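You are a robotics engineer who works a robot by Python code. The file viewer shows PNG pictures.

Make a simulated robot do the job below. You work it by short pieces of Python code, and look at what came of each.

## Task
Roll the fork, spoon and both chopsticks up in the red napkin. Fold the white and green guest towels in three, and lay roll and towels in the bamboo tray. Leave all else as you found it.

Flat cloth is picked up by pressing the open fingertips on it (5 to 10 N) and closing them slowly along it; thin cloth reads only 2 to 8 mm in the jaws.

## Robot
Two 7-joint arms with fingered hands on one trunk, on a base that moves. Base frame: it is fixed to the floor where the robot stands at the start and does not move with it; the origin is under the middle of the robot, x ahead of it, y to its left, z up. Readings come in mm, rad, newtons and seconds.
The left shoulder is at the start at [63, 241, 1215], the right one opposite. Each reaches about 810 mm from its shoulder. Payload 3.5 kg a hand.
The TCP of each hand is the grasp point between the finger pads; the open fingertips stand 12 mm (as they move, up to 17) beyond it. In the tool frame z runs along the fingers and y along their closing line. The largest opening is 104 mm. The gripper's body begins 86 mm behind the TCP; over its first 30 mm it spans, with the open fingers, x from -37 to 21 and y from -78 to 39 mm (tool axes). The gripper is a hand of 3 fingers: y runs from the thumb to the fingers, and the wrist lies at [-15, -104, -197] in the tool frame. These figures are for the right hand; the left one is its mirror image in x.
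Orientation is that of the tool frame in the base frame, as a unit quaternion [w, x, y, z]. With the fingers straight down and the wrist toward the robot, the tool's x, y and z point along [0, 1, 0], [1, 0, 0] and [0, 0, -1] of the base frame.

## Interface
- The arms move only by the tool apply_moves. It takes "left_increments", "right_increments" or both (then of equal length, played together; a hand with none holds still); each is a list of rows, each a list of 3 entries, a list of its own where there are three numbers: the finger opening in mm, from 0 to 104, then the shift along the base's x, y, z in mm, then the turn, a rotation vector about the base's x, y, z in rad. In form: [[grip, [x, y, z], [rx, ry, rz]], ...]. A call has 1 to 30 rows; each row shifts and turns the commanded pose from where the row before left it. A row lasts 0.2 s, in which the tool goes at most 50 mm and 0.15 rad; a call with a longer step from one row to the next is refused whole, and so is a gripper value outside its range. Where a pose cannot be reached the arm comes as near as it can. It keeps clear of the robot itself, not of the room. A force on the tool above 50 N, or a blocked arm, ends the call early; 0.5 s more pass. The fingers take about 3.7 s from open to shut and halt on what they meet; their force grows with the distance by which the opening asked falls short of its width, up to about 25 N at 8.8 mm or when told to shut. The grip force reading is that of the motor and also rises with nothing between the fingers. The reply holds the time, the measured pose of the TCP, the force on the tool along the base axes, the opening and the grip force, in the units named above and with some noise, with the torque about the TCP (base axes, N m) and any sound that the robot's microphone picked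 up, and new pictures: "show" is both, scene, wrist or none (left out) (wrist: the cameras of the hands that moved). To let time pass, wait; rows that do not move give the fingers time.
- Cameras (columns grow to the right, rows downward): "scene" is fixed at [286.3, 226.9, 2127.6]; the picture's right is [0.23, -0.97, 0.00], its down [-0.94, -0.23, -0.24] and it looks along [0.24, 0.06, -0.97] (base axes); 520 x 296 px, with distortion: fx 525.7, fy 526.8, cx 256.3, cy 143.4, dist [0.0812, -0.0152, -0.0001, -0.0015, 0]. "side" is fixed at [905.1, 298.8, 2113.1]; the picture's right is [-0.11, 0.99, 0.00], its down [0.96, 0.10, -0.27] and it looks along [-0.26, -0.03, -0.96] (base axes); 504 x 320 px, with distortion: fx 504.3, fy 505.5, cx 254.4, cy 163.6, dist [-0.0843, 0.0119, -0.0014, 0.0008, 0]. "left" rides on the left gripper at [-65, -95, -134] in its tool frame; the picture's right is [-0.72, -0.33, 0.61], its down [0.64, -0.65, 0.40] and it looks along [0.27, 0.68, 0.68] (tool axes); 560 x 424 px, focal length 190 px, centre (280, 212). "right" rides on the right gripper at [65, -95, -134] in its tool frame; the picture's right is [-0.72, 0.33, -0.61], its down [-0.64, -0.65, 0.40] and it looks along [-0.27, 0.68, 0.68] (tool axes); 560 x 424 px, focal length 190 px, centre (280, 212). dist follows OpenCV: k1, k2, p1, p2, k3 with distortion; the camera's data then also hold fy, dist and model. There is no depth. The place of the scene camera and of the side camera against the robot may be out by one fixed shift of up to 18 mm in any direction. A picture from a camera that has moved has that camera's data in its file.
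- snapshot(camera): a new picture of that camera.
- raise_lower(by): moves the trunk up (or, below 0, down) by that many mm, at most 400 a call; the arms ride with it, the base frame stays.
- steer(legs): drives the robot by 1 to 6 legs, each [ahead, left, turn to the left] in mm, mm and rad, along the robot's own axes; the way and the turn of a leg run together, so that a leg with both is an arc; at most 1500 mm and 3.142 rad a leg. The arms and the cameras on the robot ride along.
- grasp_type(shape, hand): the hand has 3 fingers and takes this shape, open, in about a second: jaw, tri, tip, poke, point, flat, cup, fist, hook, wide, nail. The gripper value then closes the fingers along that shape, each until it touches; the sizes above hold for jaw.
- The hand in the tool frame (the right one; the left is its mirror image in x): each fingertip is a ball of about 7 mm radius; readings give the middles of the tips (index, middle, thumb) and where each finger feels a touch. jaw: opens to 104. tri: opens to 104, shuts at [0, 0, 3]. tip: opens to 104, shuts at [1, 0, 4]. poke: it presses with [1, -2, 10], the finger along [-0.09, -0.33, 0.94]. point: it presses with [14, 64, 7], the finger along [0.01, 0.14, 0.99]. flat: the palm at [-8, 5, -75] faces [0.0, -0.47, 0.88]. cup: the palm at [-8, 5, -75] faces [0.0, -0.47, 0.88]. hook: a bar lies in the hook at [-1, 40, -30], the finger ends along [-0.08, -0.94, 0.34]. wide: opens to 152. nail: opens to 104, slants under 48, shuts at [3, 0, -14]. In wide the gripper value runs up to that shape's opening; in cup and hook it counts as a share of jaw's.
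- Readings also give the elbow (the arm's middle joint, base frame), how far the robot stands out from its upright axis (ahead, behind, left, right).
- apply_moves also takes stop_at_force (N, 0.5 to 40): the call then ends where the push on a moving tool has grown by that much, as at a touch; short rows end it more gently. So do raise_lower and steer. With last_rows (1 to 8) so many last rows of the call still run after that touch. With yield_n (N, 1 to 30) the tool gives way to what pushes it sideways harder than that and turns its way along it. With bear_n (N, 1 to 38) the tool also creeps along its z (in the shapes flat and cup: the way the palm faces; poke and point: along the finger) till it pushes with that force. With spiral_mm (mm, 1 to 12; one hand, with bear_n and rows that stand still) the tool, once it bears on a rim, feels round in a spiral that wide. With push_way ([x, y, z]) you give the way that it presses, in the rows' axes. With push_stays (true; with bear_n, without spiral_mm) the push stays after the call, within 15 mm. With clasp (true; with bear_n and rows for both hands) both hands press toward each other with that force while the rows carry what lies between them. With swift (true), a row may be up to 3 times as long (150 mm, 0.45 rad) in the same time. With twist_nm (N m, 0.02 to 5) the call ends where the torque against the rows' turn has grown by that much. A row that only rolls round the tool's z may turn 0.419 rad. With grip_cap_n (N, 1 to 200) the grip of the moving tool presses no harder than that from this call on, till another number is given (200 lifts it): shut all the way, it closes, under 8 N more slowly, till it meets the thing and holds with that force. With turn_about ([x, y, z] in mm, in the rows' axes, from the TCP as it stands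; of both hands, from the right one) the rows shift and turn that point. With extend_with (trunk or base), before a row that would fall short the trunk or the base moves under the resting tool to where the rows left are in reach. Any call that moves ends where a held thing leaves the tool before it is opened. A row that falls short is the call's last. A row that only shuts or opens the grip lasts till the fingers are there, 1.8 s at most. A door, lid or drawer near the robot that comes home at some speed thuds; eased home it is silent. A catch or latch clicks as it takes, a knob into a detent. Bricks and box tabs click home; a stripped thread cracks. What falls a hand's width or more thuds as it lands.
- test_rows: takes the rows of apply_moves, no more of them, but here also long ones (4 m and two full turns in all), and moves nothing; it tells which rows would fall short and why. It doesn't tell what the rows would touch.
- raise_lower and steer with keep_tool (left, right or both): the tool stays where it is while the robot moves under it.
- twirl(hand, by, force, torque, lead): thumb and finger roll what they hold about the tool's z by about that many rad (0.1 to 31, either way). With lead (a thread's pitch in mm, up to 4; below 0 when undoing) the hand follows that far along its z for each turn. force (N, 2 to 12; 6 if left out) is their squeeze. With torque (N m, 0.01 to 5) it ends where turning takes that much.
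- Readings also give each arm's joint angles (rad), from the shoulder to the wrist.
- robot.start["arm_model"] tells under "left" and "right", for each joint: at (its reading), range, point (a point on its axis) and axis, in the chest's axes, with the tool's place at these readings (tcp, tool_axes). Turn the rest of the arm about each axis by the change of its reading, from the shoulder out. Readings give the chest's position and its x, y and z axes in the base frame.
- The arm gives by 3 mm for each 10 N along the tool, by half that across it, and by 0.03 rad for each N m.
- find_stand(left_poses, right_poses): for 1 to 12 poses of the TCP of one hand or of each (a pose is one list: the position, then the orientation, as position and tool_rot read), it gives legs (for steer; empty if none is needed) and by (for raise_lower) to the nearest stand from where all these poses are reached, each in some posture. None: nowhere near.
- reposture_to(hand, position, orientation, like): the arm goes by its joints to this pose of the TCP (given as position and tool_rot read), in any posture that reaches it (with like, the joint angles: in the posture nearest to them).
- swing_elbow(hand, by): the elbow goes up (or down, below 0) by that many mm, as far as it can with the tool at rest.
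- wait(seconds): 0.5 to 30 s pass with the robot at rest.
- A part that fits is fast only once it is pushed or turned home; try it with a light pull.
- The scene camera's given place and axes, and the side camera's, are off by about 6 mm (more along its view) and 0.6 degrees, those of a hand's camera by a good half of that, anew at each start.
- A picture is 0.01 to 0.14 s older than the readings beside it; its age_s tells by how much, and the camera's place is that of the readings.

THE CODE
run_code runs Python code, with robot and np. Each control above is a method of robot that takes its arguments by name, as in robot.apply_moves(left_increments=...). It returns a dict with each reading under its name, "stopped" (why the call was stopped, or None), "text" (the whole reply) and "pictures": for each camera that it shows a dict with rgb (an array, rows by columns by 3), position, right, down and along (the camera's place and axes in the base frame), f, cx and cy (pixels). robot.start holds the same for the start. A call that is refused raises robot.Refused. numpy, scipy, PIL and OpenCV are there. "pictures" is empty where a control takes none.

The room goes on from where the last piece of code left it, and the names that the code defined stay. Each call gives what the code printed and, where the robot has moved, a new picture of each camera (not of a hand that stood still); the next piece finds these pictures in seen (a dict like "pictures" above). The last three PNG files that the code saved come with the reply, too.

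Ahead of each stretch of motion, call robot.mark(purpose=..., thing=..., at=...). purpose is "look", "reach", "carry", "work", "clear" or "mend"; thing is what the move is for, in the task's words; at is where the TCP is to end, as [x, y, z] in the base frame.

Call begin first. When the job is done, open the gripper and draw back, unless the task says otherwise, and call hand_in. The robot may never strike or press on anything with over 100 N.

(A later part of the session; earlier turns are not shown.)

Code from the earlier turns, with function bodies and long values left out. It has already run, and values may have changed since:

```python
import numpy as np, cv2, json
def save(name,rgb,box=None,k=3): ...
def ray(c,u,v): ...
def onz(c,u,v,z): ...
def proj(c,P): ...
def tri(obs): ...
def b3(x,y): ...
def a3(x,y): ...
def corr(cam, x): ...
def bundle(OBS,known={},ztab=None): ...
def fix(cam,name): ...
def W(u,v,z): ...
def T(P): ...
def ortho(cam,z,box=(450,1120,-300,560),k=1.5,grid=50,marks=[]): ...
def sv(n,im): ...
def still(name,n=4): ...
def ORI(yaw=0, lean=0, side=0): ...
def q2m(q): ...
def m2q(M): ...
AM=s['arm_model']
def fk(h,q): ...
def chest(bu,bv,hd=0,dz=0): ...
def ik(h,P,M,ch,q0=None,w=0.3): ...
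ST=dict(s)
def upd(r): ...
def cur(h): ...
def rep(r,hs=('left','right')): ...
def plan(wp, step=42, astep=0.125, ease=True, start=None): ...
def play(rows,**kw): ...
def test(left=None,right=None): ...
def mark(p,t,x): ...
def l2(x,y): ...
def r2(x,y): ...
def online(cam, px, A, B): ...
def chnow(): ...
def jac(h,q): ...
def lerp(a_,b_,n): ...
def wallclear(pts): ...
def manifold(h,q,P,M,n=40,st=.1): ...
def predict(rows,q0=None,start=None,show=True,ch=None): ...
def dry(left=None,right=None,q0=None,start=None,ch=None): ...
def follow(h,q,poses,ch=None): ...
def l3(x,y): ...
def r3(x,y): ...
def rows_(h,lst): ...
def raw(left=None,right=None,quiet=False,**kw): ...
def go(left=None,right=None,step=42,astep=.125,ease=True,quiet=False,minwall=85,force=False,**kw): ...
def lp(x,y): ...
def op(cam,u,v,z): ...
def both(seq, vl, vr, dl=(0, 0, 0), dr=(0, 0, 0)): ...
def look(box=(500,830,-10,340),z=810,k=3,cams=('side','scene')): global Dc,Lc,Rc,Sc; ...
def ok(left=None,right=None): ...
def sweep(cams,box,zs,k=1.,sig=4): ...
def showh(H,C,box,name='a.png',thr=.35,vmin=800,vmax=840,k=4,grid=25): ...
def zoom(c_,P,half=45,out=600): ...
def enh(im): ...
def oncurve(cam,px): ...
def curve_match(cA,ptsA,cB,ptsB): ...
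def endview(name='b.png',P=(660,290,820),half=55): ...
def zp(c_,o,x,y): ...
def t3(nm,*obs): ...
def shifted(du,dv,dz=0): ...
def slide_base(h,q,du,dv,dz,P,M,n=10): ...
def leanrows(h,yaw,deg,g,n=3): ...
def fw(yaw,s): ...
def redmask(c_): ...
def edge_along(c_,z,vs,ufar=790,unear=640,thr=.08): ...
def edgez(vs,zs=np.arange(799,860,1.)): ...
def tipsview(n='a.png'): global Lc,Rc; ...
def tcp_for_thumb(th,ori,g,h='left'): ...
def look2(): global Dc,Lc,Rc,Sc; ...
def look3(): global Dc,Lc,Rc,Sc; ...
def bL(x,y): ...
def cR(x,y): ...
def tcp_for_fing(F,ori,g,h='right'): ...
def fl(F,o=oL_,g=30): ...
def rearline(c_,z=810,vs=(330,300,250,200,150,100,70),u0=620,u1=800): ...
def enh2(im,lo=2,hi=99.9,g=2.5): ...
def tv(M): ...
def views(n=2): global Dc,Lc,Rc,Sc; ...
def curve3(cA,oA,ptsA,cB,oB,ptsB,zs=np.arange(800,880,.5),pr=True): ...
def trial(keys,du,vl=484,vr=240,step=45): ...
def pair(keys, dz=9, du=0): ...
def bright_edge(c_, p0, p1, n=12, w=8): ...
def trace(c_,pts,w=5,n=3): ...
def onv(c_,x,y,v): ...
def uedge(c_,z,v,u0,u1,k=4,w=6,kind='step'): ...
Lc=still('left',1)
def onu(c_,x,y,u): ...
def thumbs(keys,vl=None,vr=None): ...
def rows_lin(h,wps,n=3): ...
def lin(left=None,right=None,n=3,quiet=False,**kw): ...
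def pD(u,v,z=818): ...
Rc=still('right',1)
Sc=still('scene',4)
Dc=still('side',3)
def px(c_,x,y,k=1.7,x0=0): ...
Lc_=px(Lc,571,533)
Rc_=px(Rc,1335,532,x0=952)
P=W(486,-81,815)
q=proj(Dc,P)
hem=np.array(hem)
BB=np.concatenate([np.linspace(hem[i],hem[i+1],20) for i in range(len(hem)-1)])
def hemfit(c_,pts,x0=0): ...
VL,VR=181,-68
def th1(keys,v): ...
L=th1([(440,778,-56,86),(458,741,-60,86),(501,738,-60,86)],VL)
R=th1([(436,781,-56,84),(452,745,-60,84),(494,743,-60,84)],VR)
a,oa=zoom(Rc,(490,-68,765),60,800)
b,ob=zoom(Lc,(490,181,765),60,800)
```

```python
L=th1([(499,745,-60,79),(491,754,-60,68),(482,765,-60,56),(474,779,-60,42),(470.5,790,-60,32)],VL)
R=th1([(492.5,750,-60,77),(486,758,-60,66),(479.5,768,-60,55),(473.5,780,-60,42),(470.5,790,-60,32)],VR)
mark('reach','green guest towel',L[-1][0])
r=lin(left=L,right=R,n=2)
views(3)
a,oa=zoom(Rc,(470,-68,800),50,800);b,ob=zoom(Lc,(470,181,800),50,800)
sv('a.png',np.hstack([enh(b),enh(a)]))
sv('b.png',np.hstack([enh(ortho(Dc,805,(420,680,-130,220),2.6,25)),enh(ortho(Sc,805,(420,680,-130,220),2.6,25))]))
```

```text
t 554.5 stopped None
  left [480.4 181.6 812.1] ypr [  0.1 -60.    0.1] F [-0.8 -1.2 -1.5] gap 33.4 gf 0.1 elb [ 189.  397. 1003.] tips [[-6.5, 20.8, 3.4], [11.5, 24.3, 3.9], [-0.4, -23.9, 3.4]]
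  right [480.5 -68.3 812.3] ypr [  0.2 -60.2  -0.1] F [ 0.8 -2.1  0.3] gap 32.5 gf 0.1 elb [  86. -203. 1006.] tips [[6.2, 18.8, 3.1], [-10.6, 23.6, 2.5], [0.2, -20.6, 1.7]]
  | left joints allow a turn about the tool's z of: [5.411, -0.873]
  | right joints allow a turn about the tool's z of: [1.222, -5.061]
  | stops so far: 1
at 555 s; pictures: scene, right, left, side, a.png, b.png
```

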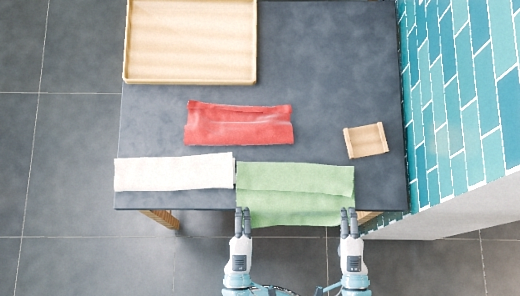

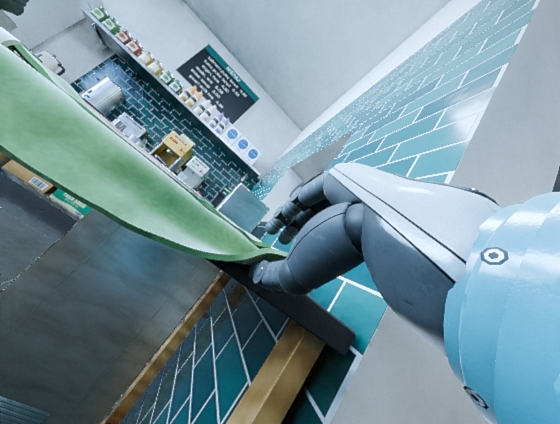

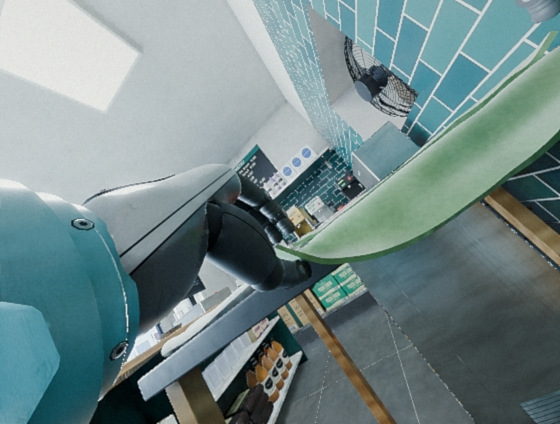

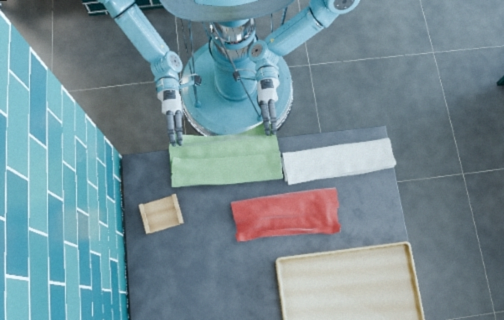

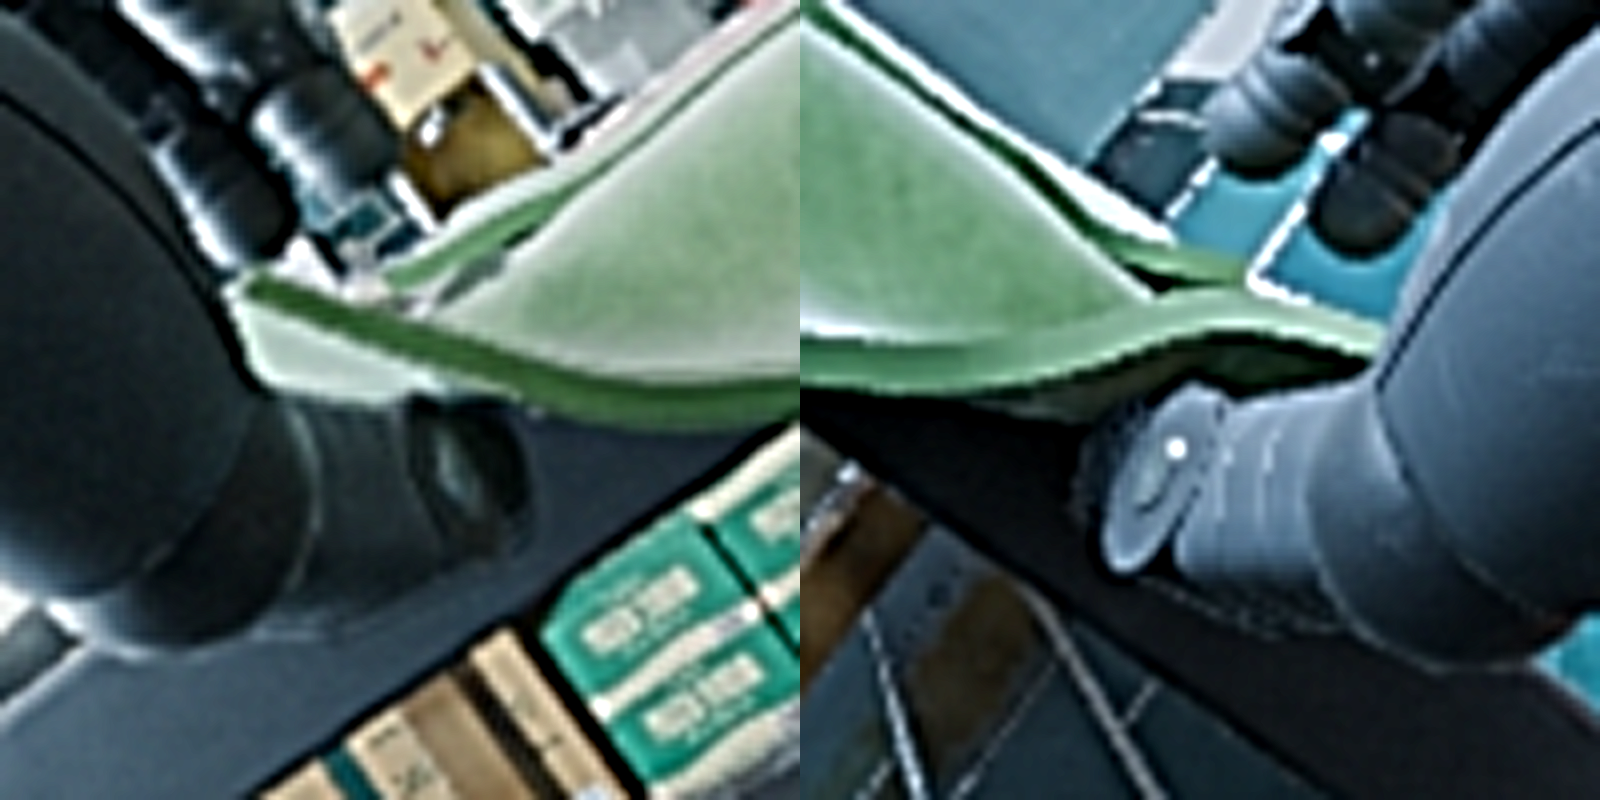

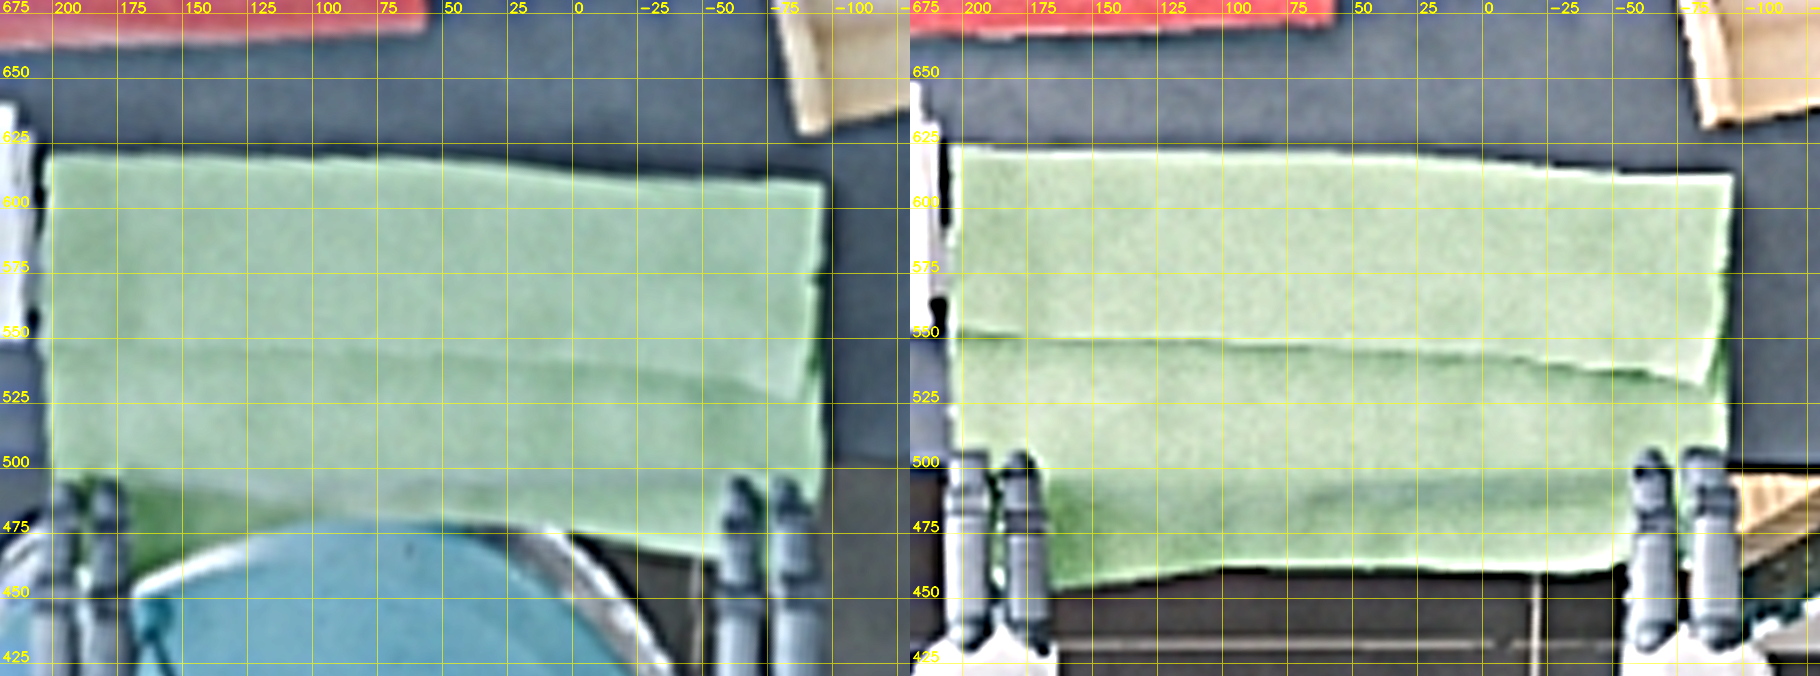

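```python
for v in(-20,-35,-45,-52): print(v,uedge(Dc,800,v,450,485,w=2),uedge(Sc,800,v,445,480,w=2))
for p in[(400,305),(480,315),(560,340),(300,345),(200,365)]:
    o=zp(Rc,oa,*p);print(p,[onu(*o,u).round(1) for u in(455,460,465)])
for p in[(250,285),(400,335),(560,385)]:
    o=zp(Lc,ob,*p);print(p,[onu(*o,u).round(1) for u in(445,450,455)])
sv('b.png',np.hstack([enh(ortho(Dc,800,(430,530,-120,-20),8,10)),enh(ortho(Sc,800,(430,530,-120,-20),8,10))]))
```

```text
-20 469.6 460.6
-35 465.6 460.1
-45 464.6 461.1
-52 463.1 463.1
(400, 305) [array([455. , -55.8, 806.9]), array([460. , -57.6, 807.2]), array([465. , -59.4, 807.5])]
(480, 315) [array([455. , -63. , 810.8]), array([460. , -65. , 811.3]), array([465. , -67. , 811.8])]
(560, 340) [array([455. , -71.3, 813.9]), array([460. , -73.7, 814.4]), array([465., -76., 815.])]
(300, 345) [array([455. , -50.4, 798.4]), array([460. , -51.9, 798.4]), array([465. , -53.5, 798.4])]
(200, 365) [array([455. , -44. , 791.8]), array([460. , -45.4, 791.5]), array([465. , -46.7, 791.3])]
(250, 285) [array([445. , 176.8, 816.4]), array([450. , 178.9, 817.1]), array([455. , 181.1, 817.8])]
(400, 335) [array([445. , 167.8, 804.4]), array([450. , 169.6, 804.6]), array([455. , 171.4, 804.8])]
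(560, 385) [array([445. , 158.7, 792.7]), array([450. , 160.2, 792.5]), array([455. , 161.7, 792.3])]
at 555 s; pictures: b.png
```

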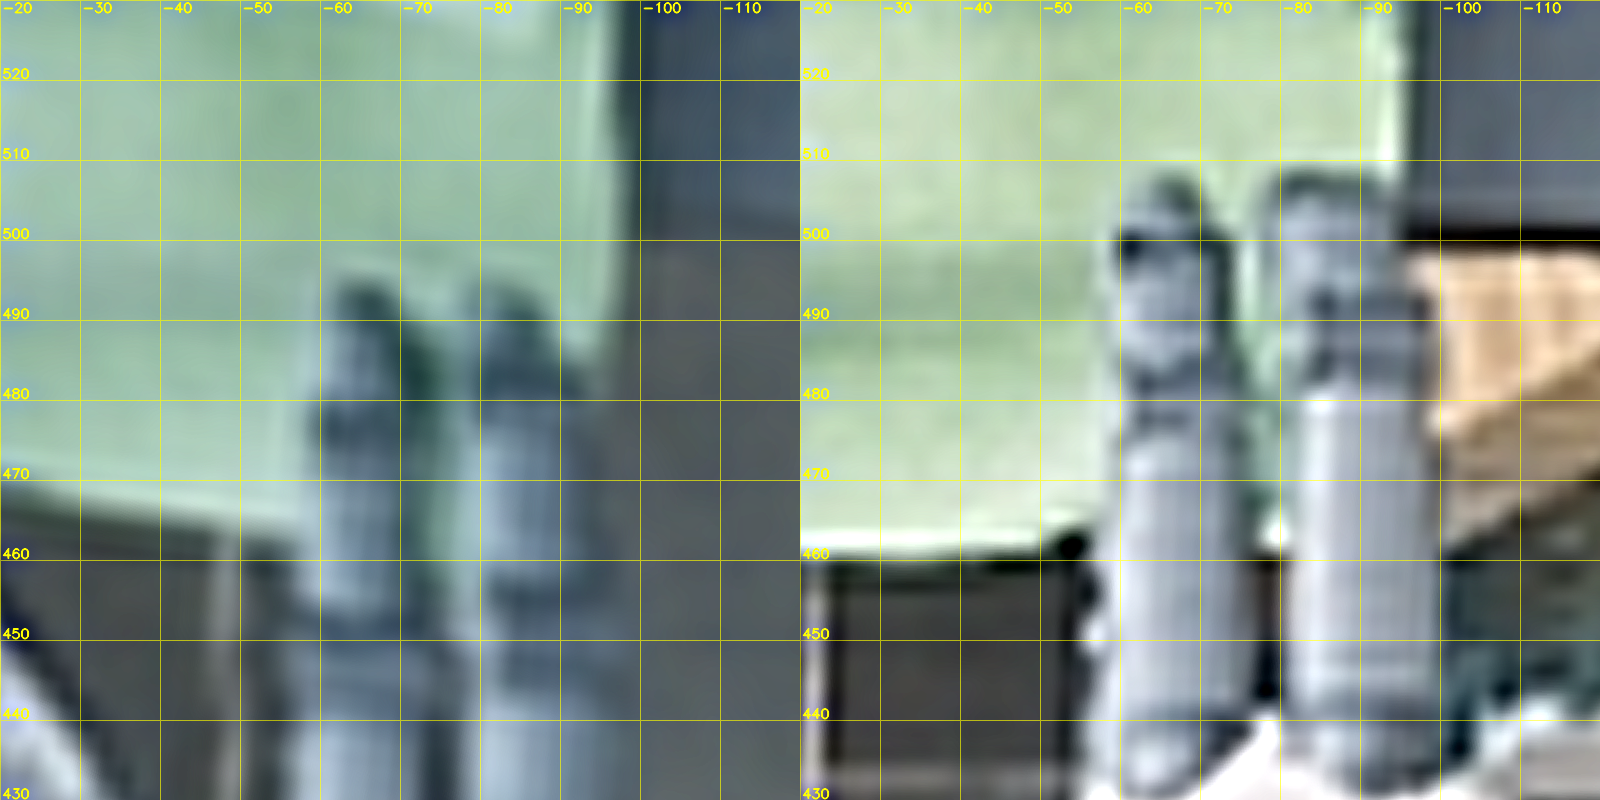

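```python
L=th1([(470.5,793,-60,20),(471,795.5,-60,8),(471.5,797,-60,0)],VL)
R=th1([(471.5,793,-60,20),(472.5,795.5,-60,8),(473,797,-60,0)],VR)
mark('reach','green guest towel',L[-1][0])
r=lin(left=L,right=R,n=2,grip_cap_n=15,quiet=True)
r=raw(left=[(0,(0,0,0))]*2,right=[(0,(0,0,0))]*2)
views(3)
a,oa=zoom(Rc,(475,-68,805),50,800);b,ob=zoom(Lc,(475,181,805),50,800)
sv('a.png',np.hstack([enh(b),enh(a)]))
sv('b.png',np.hstack([enh(ortho(Dc,805,(420,680,-130,220),2.6,25)),enh(ortho(Sc,805,(420,680,-130,220),2.6,25))]))
```

```text
t 557.3 stopped None
  left [473.2 180.8 805.3] ypr [  0.1 -60.    0.1] F [-1.1 -2.  -0.9] gap 0.0 gf 15.1 elb [ 185.  392. 1001.] tips [[-8.1, 0.9, 4.0], [11.0, 1.7, 4.1], [-0.3, -10.2, 3.7]]
  right [474.2 -67.7 805.4] ypr [  0.1 -60.2   0. ] F [ 0.9 -2.6  1. ] gap 0.0 gf 14.7 elb [  86. -201. 1005.] tips [[4.4, 3.0, 3.7], [-9.6, 1.3, 4.1], [-2.0, -10.5, 3.9]]
  | left_mean force: [-0.37, -1.95, -1.08]
  | right_mean force: [1.29, -1.98, 0.96]
  | left joints allow a turn about the tool's z of: [5.411, -0.873]
  | right joints allow a turn about the tool's z of: [1.222, -5.061]
  | stops so far: 1
at 559 s; pictures: scene, right, left, side, a.png, b.png
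```

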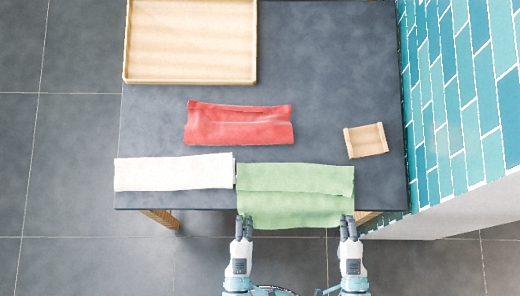

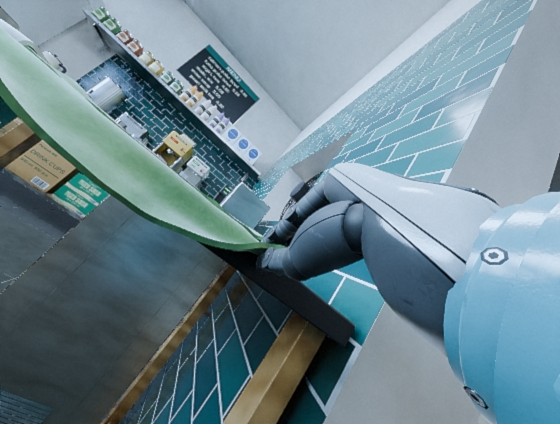

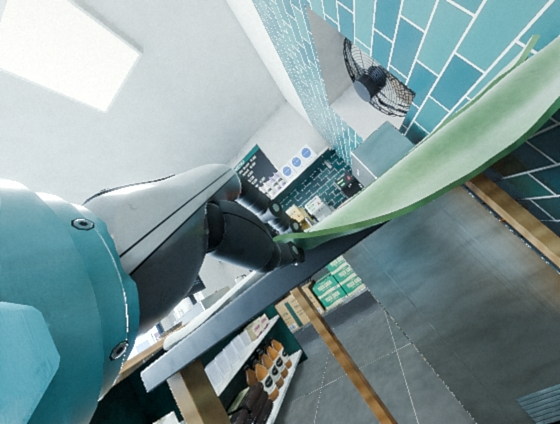

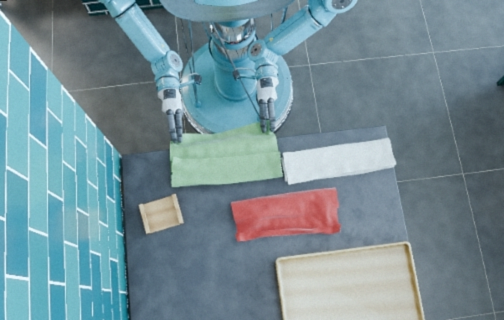

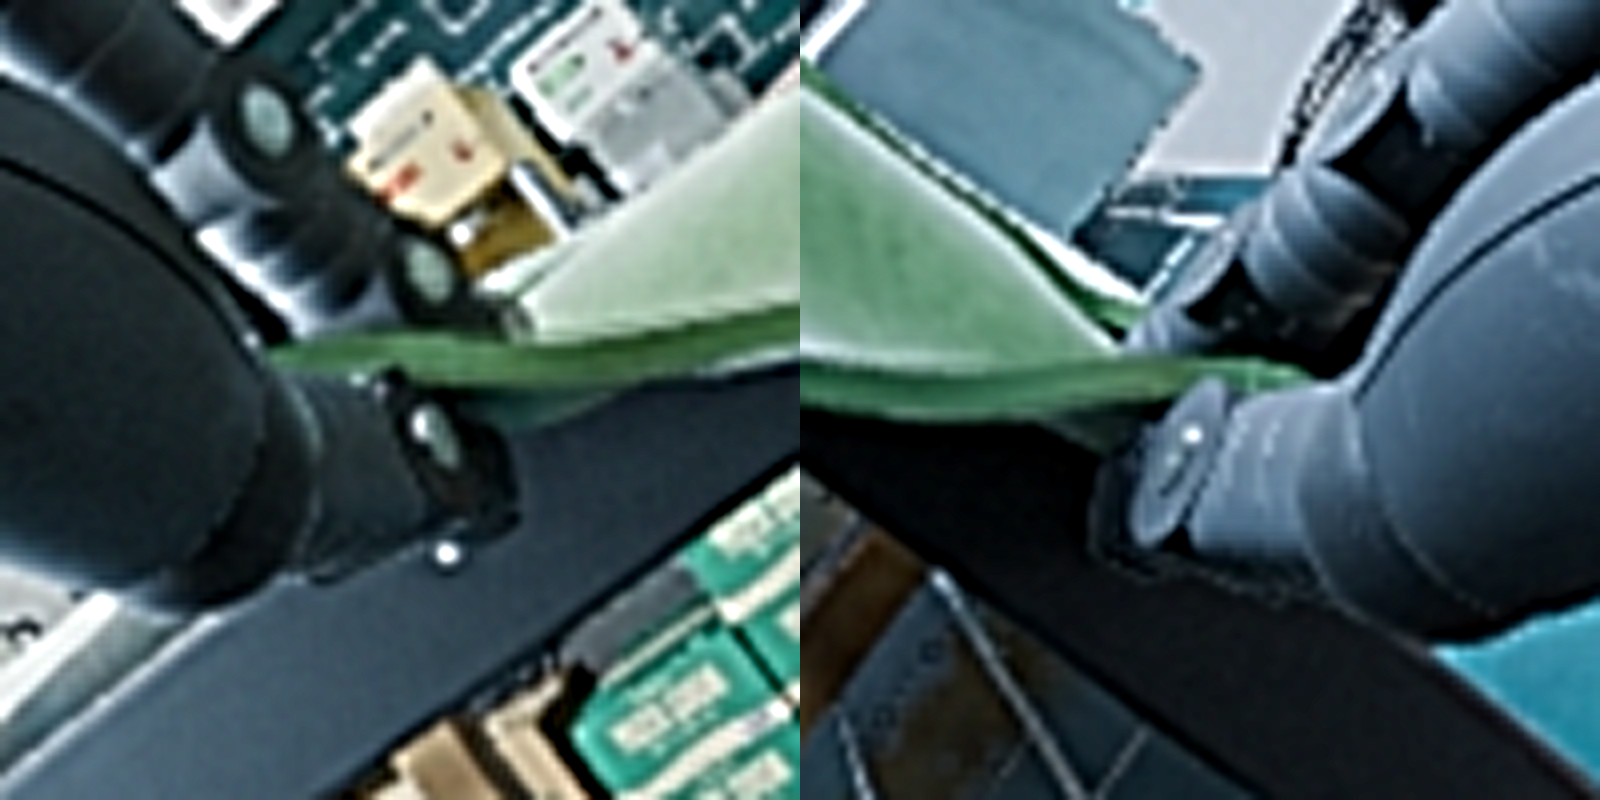

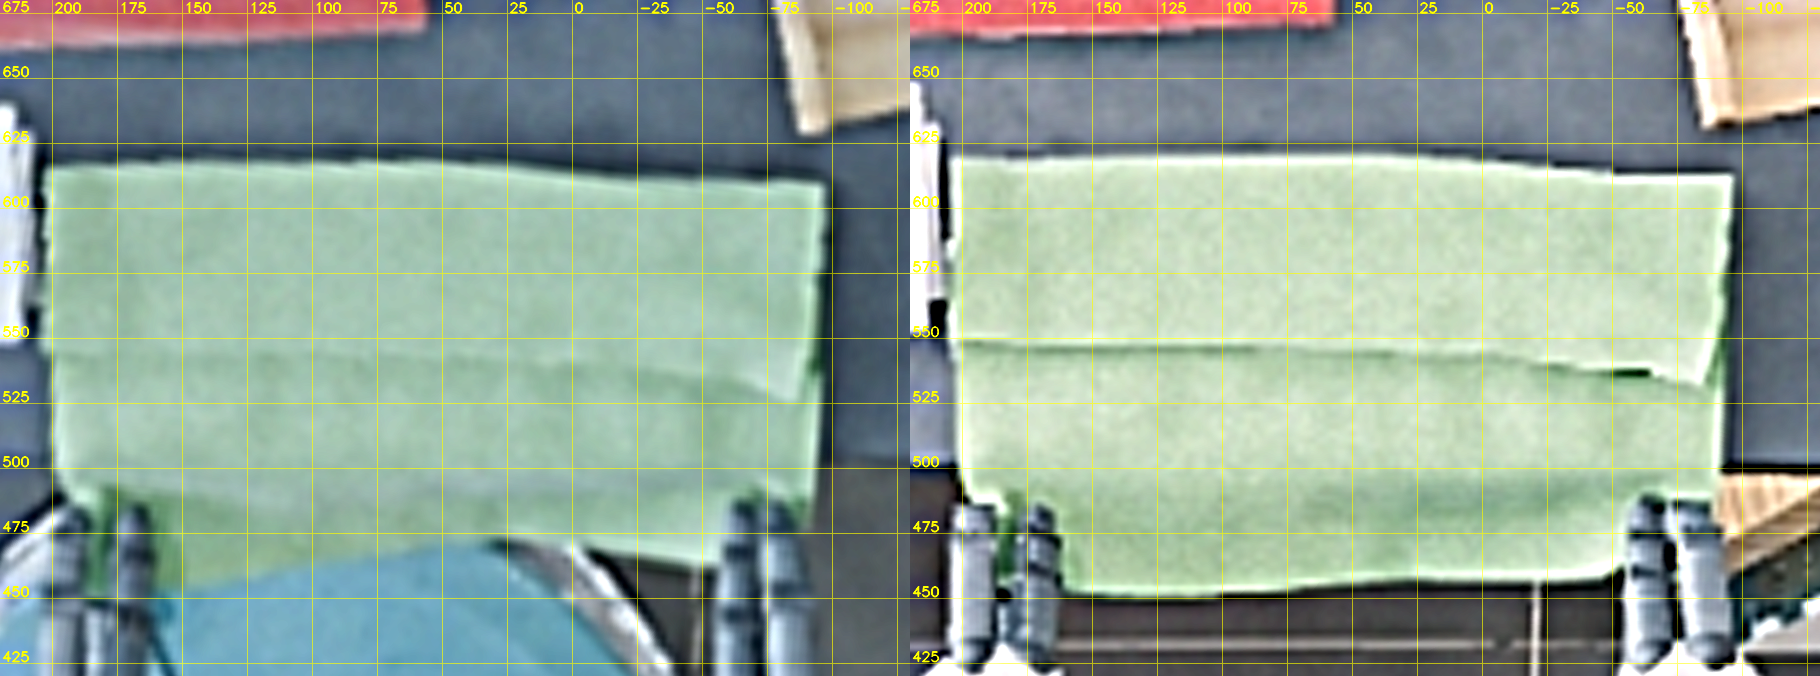

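```python
L=[((u,v,z),(0,l,0),0) for u,v,z,l in[(484,181.5,835,-42),(507,182,856,-22),(538,182,862,-2),(565,182,855,14),(583,182,842,24)]]
R=[((u,v,z),(0,l,0),0) for u,v,z,l in[(485,-68.5,832,-42),(504,-69.5,850,-22),(531,-70,856,-2),(555,-70.5,851,14),(571,-71,842,24)]]
rows=plan(dict(left=L,right=R),18,.11,True);predict(rows);print(len(rows['left_increments']),robot.test_rows(**rows)['text'])
```

```text
pred left wall 435 err 0.2 minelbz 1003 minwrz 833 lim j1 0.38 elb [ 327.  339. 1078.] q [ 0.76 -0.02 -0.68  1.03  0.28 -1.43  0.58]
  pred right wall 89 err 54.6 minelbz 993 minwrz 832 lim j4 0.02 elb [ 283. -141. 1040.] q [ 0.54  0.08 -0.01  1.24 -2.84  1.49  2.98]
15 every row is in reach
left fingertips at the last pose, as now bent (base frame): [[527.0, 299.0, 838.0], [522.0, 320.0, 838.0], [517.0, 308.0, 842.0]]
right fingertips at the last pose, as now bent (base frame): [[572.0, 65.0, 837.0], [574.0, 52.0, 838.0], [560.0, 57.0, 843.0]]
at 561 s; pictures: scene, side
```

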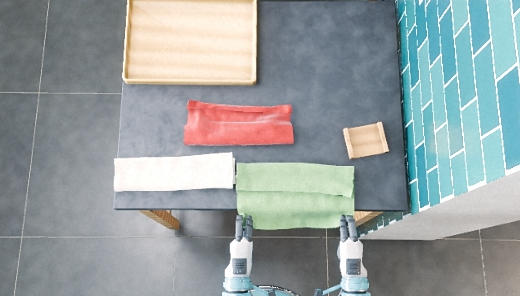

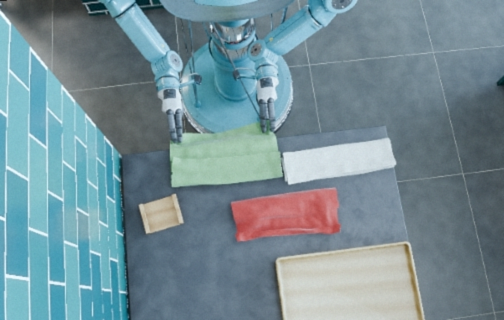

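```python
print(np.array(AM['right']['range']).T)
print(ST['right_joint angles'],ST['left_joint angles'])
pr=predict(rows,show=False)
for x in pr['right']['o']: print(x[0].round(2),round(x[1],1),round(wallclear(x[2])),x[2][3].round(),x[2][5].round())
```

```text
[[-1.15 -0.4  -2.57  0.03 -2.86 -2.01 -3.  ]
 [ 2.97  2.57  2.57  2.51  2.86  2.01  3.  ]]
[-0.131, 0.335, -0.679, 1.274, -2.187, -0.986, 2.536] [0.291, 0.194, -1.487, 1.086, -1.532, -1.428, 2.243]
[-0.17  0.35 -0.64  1.39 -2.12 -0.88  2.45] 0.0 282 [  75. -208. 1008.] [254. -83. 832.]
[-0.23  0.36 -0.56  1.54 -1.98 -0.71  2.28] 0.2 277 [  61. -211. 1012.] [260. -84. 862.]
[-0.29  0.31 -0.44  1.69 -1.78 -0.51  2.02] 0.0 269 [  44. -199. 1013.] [270. -84. 894.]
[-0.38 -0.26  0.12  1.79 -1.79  0.16  1.56] 5.5 261 [  20.  -46. 1018.] [279. -83. 921.]
[-0.33 -0.38  0.2   1.89 -2.48  0.35  2.14] 0.0 245 [  38.  -13. 1023.] [299. -84. 952.]
[-0.28 -0.38  0.19  1.94 -2.84  0.5   2.48] 0.8 230 [  51.  -13. 1020.] [318. -85. 977.]
[-0.21 -0.38  0.24  1.95 -2.84  0.67  2.48] 14.1 208 [  69.  -14. 1015.] [ 334. -101.  990.]
[-0.13 -0.38  0.3   1.95 -2.84  0.82  2.48] 27.4 185 [  91.  -15. 1012.] [ 352. -115. 1001.]
[-0.05 -0.38  0.36  1.92 -2.84  0.96  2.47] 41.1 162 [ 114.  -16. 1010.] [ 370. -129. 1009.]
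[ 0.05  0.03  0.07  1.85 -2.84  1.15  2.98] 45.2 117 [ 144. -130.  993.] [ 420. -145. 1038.]
[ 0.16  0.04  0.07  1.76 -2.84  1.27  2.98] 48.5 98 [ 176. -133.  997.] [ 451. -147. 1047.]
[ 0.27  0.05  0.05  1.64 -2.84  1.38  2.98] 51.5 89 [ 209. -136. 1005.] [ 485. -149. 1053.]
[ 0.39  0.07  0.03  1.48 -2.84  1.45  2.98] 53.7 89 [ 243. -139. 1018.] [ 520. -149. 1055.]
[ 0.49  0.08  0.    1.33 -2.84  1.48  2.98] 54.5 91 [ 270. -141. 1032.] [ 549. -147. 1054.]
[ 0.54  0.08 -0.01  1.24 -2.84  1.49  2.98] 54.6 93 [ 283. -141. 1040.] [ 563. -145. 1052.]
at 561 s; pictures: none, as the robot has not moved
```

```python
mark('work','green guest towel',(592,182,839))
r=go(left=L[:3],right=R[:3],step=18,astep=.11,minwall=0)
views(2)
sv('a.png',np.hstack([cv2.resize(Lc['rgb'],None,fx=1.7,fy=1.7,interpolation=cv2.INTER_CUBIC),cv2.resize(Rc['rgb'],None,fx=1.7,fy=1.7,interpolation=cv2.INTER_CUBIC)]))
print(ST['right_joint angles'])
rows=plan(dict(left=L[3:],right=R[3:]),18,.11,True);predict(rows);print(robot.test_rows(**rows)['text'])
```

```text
pred left wall 440 err 0.1 minelbz 1003 minwrz 833 lim j1 0.59 elb [ 236.  399. 1019.] q [ 0.41  0.19 -0.82  1.71 -0.12 -1.34  0.85]
  pred right wall 159 err 1.1 minelbz 1008 minwrz 831 lim j1 0.38 elb [ 218. -279. 1057.] q [ 0.37  0.63 -0.8   1.88  0.13 -1.18  0.92]
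t 564.5 stopped None
  left [537.4 181.8 862. ] ypr [-0.1 -1.8 -0.2] F [0.2 1.1 0. ] gap 0.0 gf 15.2 elb [ 280.  436. 1050.] tips [[-12.3, 1.2, 4.0], [9.5, 0.6, 4.7], [0.0, -7.8, 4.3]]
  right [530.6 -69.6 856.5] ypr [ 0.1 -1.7  0.2] F [-0.9 -0.2 -0.1] gap 0.0 gf 15.2 elb [ 187. -237. 1023.] tips [[4.9, 1.9, 3.9], [-9.5, -0.3, 4.2], [-2.0, -12.4, 4.3]]
  | left joints allow a turn about the tool's z of: [2.618, -1.396]
  | right joints allow a turn about the tool's z of: [1.396, -3.665]
  | stops so far: 1
[0.215, 0.454, -0.531, 1.885, 0.077, -1.208, 0.66]
  pred left wall 435 err 0.0 minelbz 1055 minwrz 1061 lim j1 0.49 elb [ 347.  366. 1098.] q [ 0.88  0.09 -0.98  1.04  0.54 -1.36  0.74]
  pred right wall 116 err 0.0 minelbz 1026 minwrz 1056 lim j5 0.53 elb [ 296. -191. 1058.] q [ 0.62  0.29 -0.55  1.32  0.41 -1.48  0.43]
every row is in reach
left fingertips at the last pose, as now bent (base frame): [[527.0, 301.0, 838.0], [522.0, 321.0, 838.0], [517.0, 309.0, 842.0]]
right fingertips at the last pose, as now bent (base frame): [[572.0, 67.0, 837.0], [573.0, 52.0, 838.0], [561.0, 58.0, 843.0]]
at 565 s; pictures: scene, right, left, side, a.png
```

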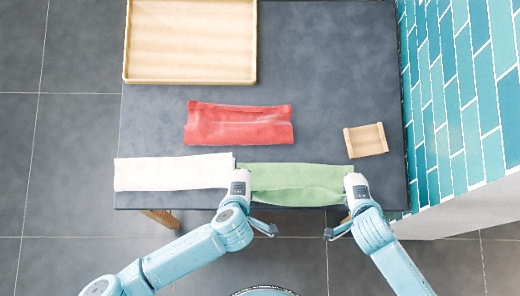

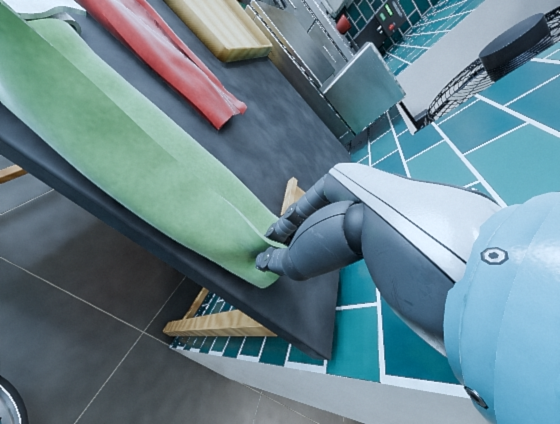

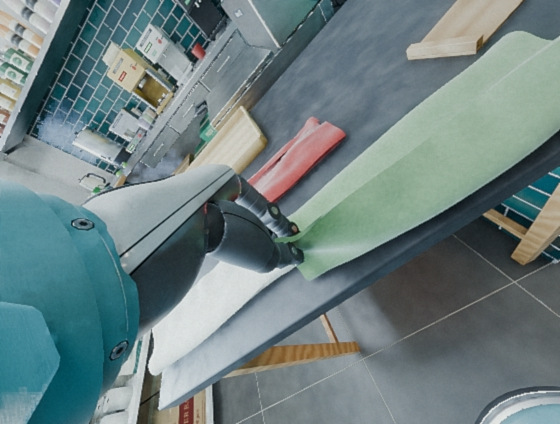

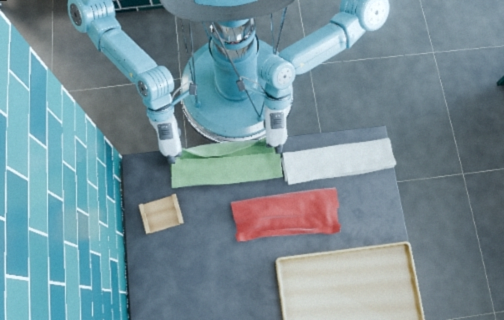

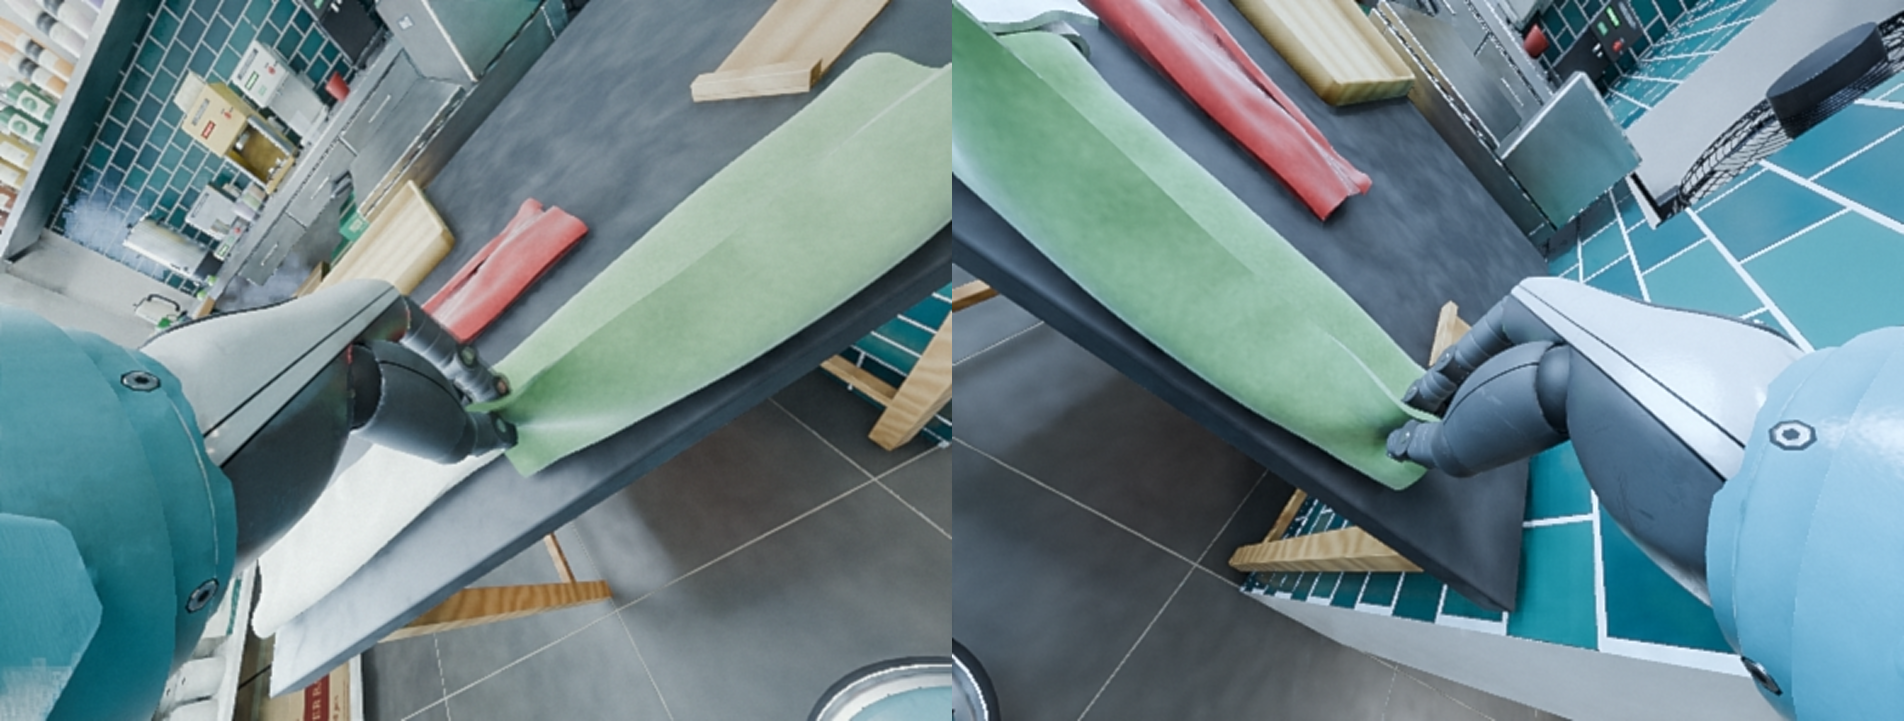

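```python
r=go(left=L[3:],right=R[3:],step=18,astep=.11)
views(3)
sv('a.png',np.hstack([cv2.resize(Lc['rgb'],None,fx=1.7,fy=1.7,interpolation=cv2.INTER_CUBIC),cv2.resize(Rc['rgb'],None,fx=1.7,fy=1.7,interpolation=cv2.INTER_CUBIC)]))
sv('b.png',np.hstack([enh(ortho(Dc,815,(480,680,-130,220),2.6,25)),enh(ortho(Sc,815,(480,680,-130,220),2.6,25))]))
sv('c.png',np.hstack([enh(ortho(Lc,815,(480,680,-130,220),2.6,25)),enh(ortho(Rc,815,(480,680,-130,220),2.6,25))]))
```

```text
pred left wall 435 err 0.0 minelbz 1055 minwrz 1061 lim j1 0.49 elb [ 347.  366. 1098.] q [ 0.88  0.09 -0.98  1.04  0.54 -1.36  0.74]
  pred right wall 116 err 0.0 minelbz 1026 minwrz 1056 lim j5 0.53 elb [ 296. -191. 1058.] q [ 0.62  0.29 -0.55  1.32  0.41 -1.48  0.43]
t 566.6 stopped None
  left [582.7 182.  842. ] ypr [-0.2 23.9 -0.4] F [0.3 3.5 0.3] gap 0.0 gf 15.5 elb [ 346.  366. 1096.] tips [[-10.6, 0.8, 4.3], [9.5, 0.6, 4.7], [0.0, -7.8, 4.3]]
  right [571.  -71.5 842.2] ypr [ 0.2 24.  -0.1] F [-1.4 -0.3  0.5] gap 0.0 gf 15.1 elb [ 296. -190. 1058.] tips [[4.9, 1.9, 3.9], [-10.2, 0.3, 3.6], [-2.0, -12.4, 4.3]]
  | left joints allow a turn about the tool's z of: [1.047, -0.698]
  | right joints allow a turn about the tool's z of: [1.222, -1.222]
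  | stops so far: 1
at 567 s; pictures: scene, right, left, side, a.png, b.png, c.png
```

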